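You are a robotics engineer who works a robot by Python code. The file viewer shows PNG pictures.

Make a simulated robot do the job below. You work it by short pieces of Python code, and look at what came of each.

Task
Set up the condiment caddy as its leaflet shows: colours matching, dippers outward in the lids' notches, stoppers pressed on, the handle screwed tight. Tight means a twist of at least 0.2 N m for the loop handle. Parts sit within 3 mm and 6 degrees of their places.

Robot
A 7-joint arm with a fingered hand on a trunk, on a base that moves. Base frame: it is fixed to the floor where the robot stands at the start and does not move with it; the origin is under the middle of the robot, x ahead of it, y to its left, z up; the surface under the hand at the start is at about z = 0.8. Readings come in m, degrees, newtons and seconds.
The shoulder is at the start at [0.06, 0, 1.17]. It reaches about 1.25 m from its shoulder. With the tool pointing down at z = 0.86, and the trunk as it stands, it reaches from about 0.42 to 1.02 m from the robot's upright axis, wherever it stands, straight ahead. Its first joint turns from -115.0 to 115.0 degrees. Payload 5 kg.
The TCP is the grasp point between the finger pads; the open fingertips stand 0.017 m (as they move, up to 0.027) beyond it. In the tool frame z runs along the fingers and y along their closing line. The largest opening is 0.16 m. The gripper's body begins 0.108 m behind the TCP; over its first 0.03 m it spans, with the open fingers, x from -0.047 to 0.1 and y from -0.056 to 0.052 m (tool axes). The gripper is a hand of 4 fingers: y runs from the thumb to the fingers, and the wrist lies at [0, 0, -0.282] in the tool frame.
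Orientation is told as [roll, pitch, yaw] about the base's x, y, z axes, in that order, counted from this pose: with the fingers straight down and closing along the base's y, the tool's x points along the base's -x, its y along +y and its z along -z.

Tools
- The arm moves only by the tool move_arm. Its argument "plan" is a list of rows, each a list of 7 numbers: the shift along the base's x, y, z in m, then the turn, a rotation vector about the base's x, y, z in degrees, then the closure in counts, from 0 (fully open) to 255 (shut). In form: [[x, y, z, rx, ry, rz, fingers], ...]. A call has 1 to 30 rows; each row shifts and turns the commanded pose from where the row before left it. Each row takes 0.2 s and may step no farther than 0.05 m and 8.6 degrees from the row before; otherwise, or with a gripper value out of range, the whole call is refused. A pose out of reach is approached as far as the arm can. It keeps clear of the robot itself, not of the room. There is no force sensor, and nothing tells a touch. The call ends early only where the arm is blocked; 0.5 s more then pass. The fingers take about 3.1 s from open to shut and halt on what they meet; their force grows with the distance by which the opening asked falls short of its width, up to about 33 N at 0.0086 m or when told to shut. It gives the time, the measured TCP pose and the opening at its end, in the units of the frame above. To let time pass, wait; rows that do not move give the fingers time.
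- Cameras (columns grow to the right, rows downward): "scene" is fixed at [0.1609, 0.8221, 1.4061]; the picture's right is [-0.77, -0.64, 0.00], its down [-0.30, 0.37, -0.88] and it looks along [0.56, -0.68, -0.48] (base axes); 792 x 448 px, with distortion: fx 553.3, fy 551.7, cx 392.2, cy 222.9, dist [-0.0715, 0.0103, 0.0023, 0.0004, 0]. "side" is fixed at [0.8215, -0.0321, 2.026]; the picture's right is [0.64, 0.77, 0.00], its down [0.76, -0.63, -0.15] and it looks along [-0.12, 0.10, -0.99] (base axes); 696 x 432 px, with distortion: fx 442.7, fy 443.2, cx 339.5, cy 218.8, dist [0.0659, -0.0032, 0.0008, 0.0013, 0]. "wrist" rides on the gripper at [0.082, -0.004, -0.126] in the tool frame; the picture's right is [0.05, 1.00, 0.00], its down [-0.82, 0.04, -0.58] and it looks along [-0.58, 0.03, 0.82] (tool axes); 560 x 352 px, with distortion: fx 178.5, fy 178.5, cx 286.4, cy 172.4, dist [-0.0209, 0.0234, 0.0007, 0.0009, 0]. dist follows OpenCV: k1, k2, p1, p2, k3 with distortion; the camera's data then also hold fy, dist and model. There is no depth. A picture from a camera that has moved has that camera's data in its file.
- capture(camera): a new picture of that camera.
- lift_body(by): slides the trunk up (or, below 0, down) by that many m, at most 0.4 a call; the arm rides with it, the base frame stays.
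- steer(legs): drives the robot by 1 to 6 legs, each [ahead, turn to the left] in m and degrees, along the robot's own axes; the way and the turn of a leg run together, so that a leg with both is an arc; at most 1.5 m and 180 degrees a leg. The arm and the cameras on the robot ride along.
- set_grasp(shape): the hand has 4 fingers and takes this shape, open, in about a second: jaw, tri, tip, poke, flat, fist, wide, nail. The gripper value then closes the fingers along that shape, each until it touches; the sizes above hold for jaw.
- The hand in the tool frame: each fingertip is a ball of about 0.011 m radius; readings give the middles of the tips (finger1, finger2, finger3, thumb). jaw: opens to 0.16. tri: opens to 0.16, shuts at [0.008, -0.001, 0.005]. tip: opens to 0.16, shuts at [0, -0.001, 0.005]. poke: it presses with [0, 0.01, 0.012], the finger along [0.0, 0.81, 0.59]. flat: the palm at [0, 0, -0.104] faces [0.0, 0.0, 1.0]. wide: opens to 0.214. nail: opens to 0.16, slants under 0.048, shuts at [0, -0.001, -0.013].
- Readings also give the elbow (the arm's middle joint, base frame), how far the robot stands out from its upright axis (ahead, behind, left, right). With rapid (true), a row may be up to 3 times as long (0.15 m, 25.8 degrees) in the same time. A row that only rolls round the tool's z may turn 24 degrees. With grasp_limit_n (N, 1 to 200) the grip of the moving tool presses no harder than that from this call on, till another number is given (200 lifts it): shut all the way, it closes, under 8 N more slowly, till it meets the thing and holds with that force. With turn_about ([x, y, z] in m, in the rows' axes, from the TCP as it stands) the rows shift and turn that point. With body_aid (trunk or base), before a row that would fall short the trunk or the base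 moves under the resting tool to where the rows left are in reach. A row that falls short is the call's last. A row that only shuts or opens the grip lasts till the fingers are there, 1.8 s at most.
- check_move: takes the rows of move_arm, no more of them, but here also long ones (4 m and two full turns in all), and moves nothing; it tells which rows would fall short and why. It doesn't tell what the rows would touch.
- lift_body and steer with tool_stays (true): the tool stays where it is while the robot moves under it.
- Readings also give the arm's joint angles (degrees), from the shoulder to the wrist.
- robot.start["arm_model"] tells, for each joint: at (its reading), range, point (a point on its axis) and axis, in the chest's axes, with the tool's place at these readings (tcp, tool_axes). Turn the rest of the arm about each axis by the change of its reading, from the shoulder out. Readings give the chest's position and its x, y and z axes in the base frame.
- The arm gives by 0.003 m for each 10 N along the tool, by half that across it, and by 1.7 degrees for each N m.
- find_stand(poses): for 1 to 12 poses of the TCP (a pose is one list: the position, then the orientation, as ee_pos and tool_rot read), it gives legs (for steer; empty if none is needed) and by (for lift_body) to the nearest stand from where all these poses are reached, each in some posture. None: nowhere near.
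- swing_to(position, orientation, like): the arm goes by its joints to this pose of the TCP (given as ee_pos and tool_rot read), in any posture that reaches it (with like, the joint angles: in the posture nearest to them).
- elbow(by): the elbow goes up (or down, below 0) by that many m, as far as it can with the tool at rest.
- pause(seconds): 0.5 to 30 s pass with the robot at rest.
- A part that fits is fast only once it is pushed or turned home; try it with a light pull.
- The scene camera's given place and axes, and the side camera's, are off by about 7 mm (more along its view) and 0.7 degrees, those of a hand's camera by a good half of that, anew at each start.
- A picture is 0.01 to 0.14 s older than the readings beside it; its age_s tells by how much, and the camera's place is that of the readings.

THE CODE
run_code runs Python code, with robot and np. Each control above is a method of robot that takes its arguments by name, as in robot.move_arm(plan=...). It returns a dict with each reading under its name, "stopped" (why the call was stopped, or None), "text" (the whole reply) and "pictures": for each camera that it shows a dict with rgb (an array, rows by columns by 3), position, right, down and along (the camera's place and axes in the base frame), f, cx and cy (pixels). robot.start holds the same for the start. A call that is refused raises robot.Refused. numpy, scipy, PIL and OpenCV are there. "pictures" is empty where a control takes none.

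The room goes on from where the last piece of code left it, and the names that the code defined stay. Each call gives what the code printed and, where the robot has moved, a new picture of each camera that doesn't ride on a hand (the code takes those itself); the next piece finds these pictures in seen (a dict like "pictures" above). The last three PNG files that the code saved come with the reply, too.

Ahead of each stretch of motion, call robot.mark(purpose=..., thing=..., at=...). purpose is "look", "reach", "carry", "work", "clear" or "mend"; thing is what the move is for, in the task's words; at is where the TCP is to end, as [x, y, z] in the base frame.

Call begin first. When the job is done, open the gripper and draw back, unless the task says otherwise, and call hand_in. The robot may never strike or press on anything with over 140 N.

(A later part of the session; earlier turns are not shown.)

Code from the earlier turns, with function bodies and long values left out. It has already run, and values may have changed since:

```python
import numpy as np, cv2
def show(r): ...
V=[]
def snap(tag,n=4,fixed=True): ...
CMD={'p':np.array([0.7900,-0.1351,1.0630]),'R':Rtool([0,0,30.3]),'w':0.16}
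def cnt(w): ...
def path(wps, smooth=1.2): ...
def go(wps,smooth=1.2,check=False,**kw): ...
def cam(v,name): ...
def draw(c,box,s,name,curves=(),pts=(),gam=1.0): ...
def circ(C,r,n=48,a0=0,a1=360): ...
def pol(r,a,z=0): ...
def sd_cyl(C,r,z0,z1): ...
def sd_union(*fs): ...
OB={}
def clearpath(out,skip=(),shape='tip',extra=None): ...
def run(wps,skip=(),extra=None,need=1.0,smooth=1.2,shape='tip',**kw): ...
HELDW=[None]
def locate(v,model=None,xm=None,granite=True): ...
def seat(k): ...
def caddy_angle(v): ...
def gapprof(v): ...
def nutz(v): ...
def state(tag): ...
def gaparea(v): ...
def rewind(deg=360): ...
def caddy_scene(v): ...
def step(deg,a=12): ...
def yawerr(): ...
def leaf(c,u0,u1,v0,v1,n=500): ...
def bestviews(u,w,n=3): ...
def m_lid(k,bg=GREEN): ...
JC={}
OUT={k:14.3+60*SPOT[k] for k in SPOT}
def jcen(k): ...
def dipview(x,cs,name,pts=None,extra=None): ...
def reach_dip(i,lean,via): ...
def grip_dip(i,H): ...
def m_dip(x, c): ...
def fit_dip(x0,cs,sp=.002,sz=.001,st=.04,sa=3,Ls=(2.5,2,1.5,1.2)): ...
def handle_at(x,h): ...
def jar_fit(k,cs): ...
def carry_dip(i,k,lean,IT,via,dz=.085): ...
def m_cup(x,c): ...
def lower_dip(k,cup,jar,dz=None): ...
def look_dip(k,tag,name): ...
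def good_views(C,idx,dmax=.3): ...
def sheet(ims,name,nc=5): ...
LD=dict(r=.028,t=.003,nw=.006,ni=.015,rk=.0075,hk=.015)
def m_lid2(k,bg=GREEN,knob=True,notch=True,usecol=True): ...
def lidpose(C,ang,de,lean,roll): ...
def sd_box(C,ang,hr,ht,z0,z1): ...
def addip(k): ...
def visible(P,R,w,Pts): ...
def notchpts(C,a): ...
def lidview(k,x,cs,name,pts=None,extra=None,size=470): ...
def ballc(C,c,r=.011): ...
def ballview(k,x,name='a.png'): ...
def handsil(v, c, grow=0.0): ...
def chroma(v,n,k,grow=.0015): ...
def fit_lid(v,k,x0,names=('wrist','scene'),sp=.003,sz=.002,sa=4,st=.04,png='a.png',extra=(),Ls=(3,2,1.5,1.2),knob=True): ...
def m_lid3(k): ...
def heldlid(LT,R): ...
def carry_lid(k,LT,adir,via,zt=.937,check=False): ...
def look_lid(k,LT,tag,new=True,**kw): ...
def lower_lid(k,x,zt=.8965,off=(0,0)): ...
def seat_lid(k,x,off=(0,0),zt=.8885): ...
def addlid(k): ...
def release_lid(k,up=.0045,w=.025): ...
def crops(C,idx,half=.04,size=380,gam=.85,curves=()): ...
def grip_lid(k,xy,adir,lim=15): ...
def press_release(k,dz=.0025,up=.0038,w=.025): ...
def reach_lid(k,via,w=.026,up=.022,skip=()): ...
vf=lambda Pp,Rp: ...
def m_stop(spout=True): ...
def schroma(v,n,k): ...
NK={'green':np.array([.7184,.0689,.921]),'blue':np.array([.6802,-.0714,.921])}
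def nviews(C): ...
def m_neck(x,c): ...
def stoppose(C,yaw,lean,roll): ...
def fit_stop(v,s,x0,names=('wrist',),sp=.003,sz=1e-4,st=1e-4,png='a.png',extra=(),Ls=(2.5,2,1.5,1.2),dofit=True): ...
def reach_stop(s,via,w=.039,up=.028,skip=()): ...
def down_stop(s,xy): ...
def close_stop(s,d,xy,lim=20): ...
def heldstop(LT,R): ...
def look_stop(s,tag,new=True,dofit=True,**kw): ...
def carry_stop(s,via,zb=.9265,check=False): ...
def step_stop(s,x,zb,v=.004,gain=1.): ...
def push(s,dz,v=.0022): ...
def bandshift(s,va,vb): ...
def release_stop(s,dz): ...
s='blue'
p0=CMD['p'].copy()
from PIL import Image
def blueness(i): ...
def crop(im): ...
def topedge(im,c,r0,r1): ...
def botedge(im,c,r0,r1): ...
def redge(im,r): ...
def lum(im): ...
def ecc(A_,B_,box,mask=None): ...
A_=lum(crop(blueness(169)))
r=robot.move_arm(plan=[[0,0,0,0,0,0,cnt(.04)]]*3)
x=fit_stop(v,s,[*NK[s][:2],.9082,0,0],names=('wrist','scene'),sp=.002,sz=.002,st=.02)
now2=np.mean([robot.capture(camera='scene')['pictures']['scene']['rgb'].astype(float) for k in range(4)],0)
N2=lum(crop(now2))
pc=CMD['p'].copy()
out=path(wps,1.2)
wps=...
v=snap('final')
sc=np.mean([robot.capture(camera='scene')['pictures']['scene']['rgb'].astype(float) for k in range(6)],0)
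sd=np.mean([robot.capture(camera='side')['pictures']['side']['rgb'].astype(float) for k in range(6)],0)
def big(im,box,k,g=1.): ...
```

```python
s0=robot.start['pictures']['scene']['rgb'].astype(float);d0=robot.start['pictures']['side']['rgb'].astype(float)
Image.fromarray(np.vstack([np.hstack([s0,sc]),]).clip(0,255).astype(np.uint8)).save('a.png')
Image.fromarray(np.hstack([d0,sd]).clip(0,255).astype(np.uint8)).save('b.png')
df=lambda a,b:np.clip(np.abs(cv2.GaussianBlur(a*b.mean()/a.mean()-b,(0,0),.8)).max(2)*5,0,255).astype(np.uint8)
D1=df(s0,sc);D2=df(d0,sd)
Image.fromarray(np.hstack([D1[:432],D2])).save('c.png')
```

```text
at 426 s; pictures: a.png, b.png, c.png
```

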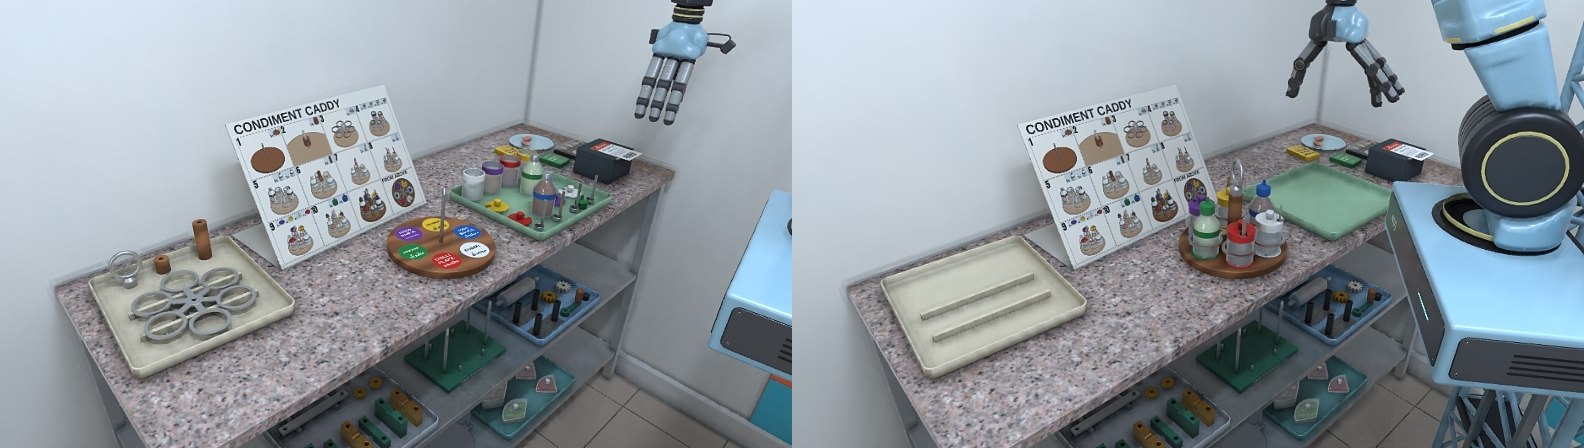

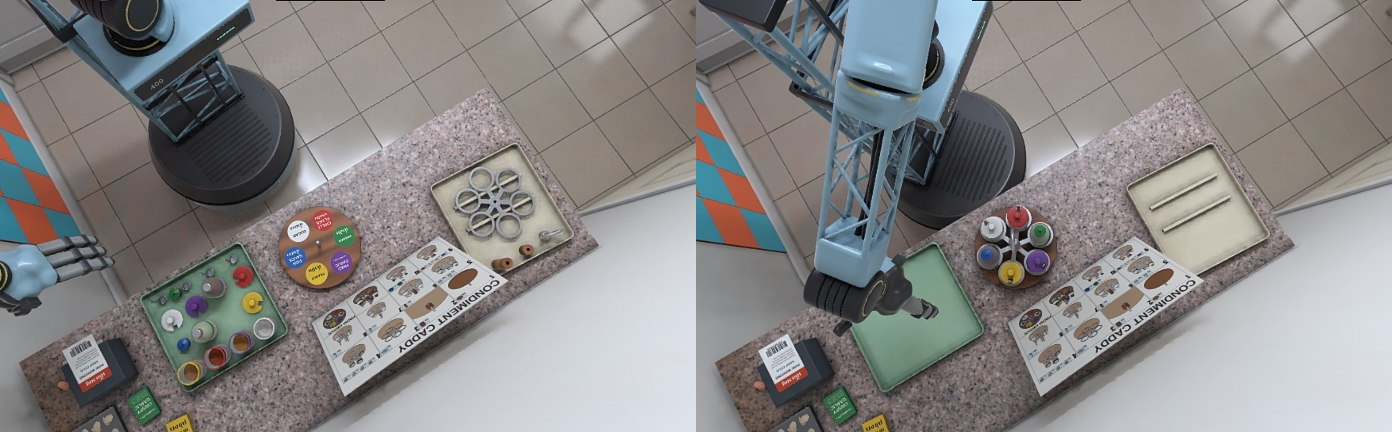

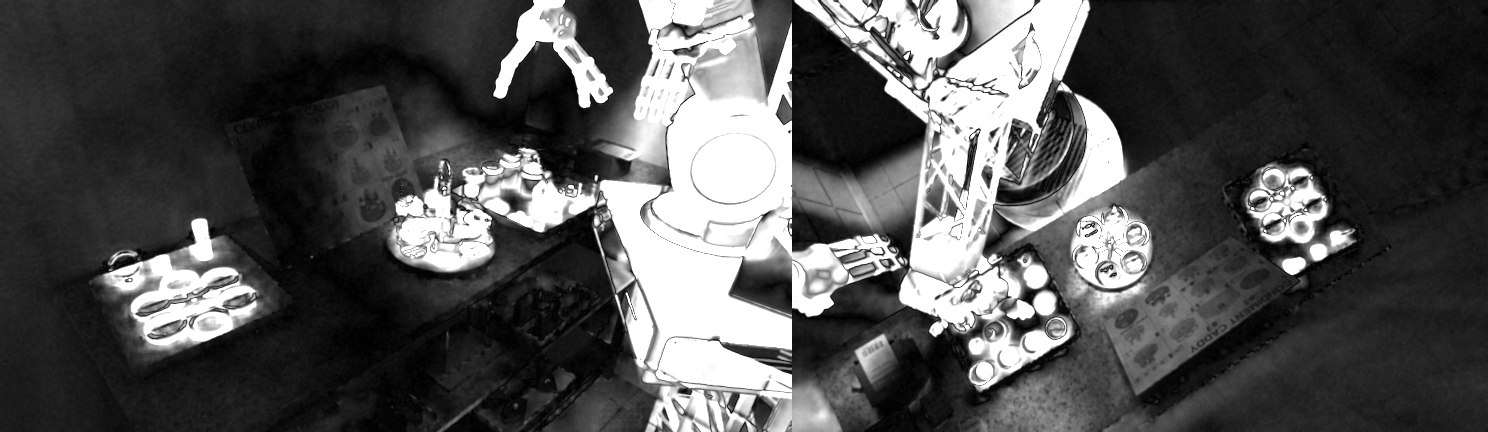

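```python
vf=V[-1]
print(LD)
for k in ('purple','yellow','white','red'):
    try:
        xx=fit_lid(vf,k,np.r_[jcen(k),JC[k][2]+LD['t']*0+.003,OUT[k],0,0],names=('scene','side'),png=None,sz=.003,knob=False)
        print(k,'off seat mm',np.round((xx[:2]-seat(k)[:2])*1e3,1),'z',round(xx[2],4),'notch off deg',round(xx[3]-OUT[k],1),'tilt deg',np.round(np.degrees(xx[4:6]),1))
    except Exception as e: print(k,'fail',repr(e))
for k in ('green','blue'):
    try:
        xx=fit_stop(vf,k,[*NK[k][:2],.908,0,0],names=('scene','side'),sp=.002,sz=.002,st=.02)
        print(k,'off seat mm',np.round((xx[:2]-seat(k)[:2])*1e3,1),'off neck',np.round((xx[:3]-NK[k])*1e3,1),'tilt',np.round(np.degrees(xx[3:5]),1))
    except Exception as e: print(k,'fail',repr(e))
cur=[]
for k in ('purple','yellow','white','red'):
    c=seat(k)[:2];cur+=[(circ([*c,.890],LD['r']),'cyan'),(np.linspace(np.r_[c,.890],np.r_[c,.890]+pol(.04,OUT[k]),8),'cyan')]
for k in ('green','blue'): cur+=[(circ([*seat(k)[:2],.924],.015),'cyan')]
im1=draw(cam(vf,'side'),[270,198,368,296],8,None,cur,(),.85);im2=draw(cam(vf,'scene'),[380,165,505,280],7,None,cur,(),.85)
sheet([im1,im2],'b.png',2)
```

```text
{'r': 0.028, 't': 0.0025, 'nw': 0.006, 'ni': 0.015, 'rk': 0.0075, 'hk': 0.0152}
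lid [ 0.7724  0.017   0.8906 13.3877  0.0274  0.0081] 0.29
purple off seat mm [ 2.1 -0.9] z 0.8906 notch off deg -0.9 tilt deg [1.6 0.5]
lid [  0.751   -0.0538   0.8897 316.5678   0.044   -0.0557] 0.28
yellow off seat mm [ 0.4 -1.3] z 0.8897 notch off deg 2.3 tilt deg [ 2.5 -3.2]
lid [  0.6287  -0.0181   0.8901 195.923    0.003   -0.047 ] 0.17
white off seat mm [0.  0.4] z 0.8901 notch off deg 1.6 tilt deg [ 0.2 -2.7]
lid [  0.6485   0.0518   0.8894 136.0223   0.0002  -0.0087] 0.16
red off seat mm [ 0.2 -0.1] z 0.8894 notch off deg 1.7 tilt deg [ 0.  -0.5]
stopper [ 0.7177  0.0691  0.9078  0.0475 -0.005 ] 0.19
green off seat mm [-1.4 -1. ] off neck [ -0.4  -0.7 -12.3] tilt [ 2.7 -0.3]
stopper [ 0.6797 -0.0708  0.9087 -0.0074 -0.0063] 0.18
blue off seat mm [-0.2 -0.1] off neck [ -0.2   0.3 -11.8] tilt [-0.4 -0.4]
at 426 s; pictures: a.png, b.png
```

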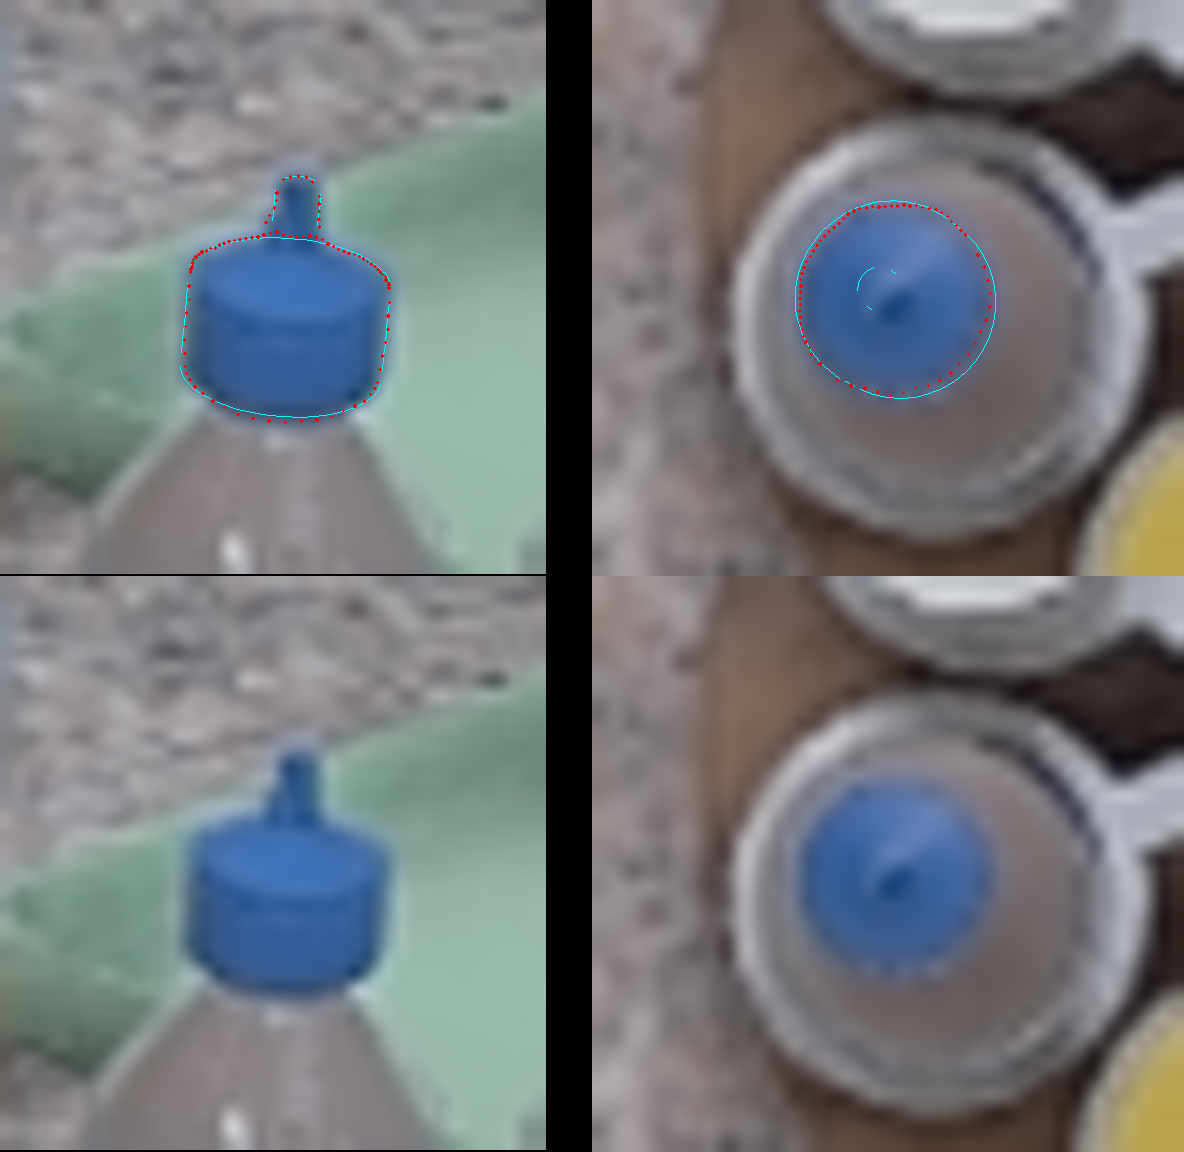

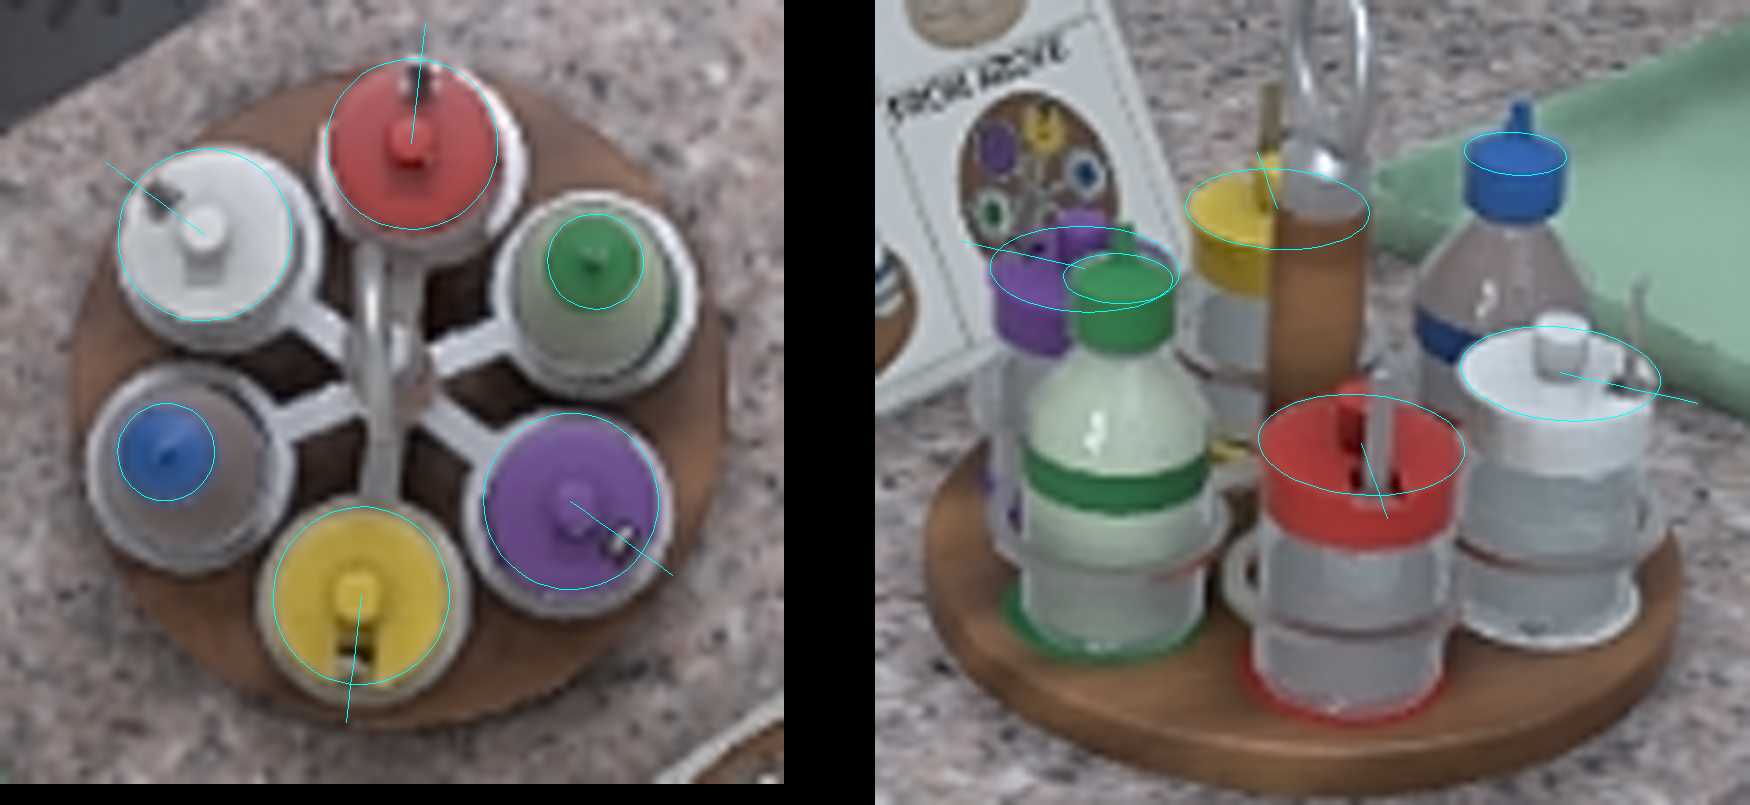

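Request:
hand_in()

```text
Handed in.
```

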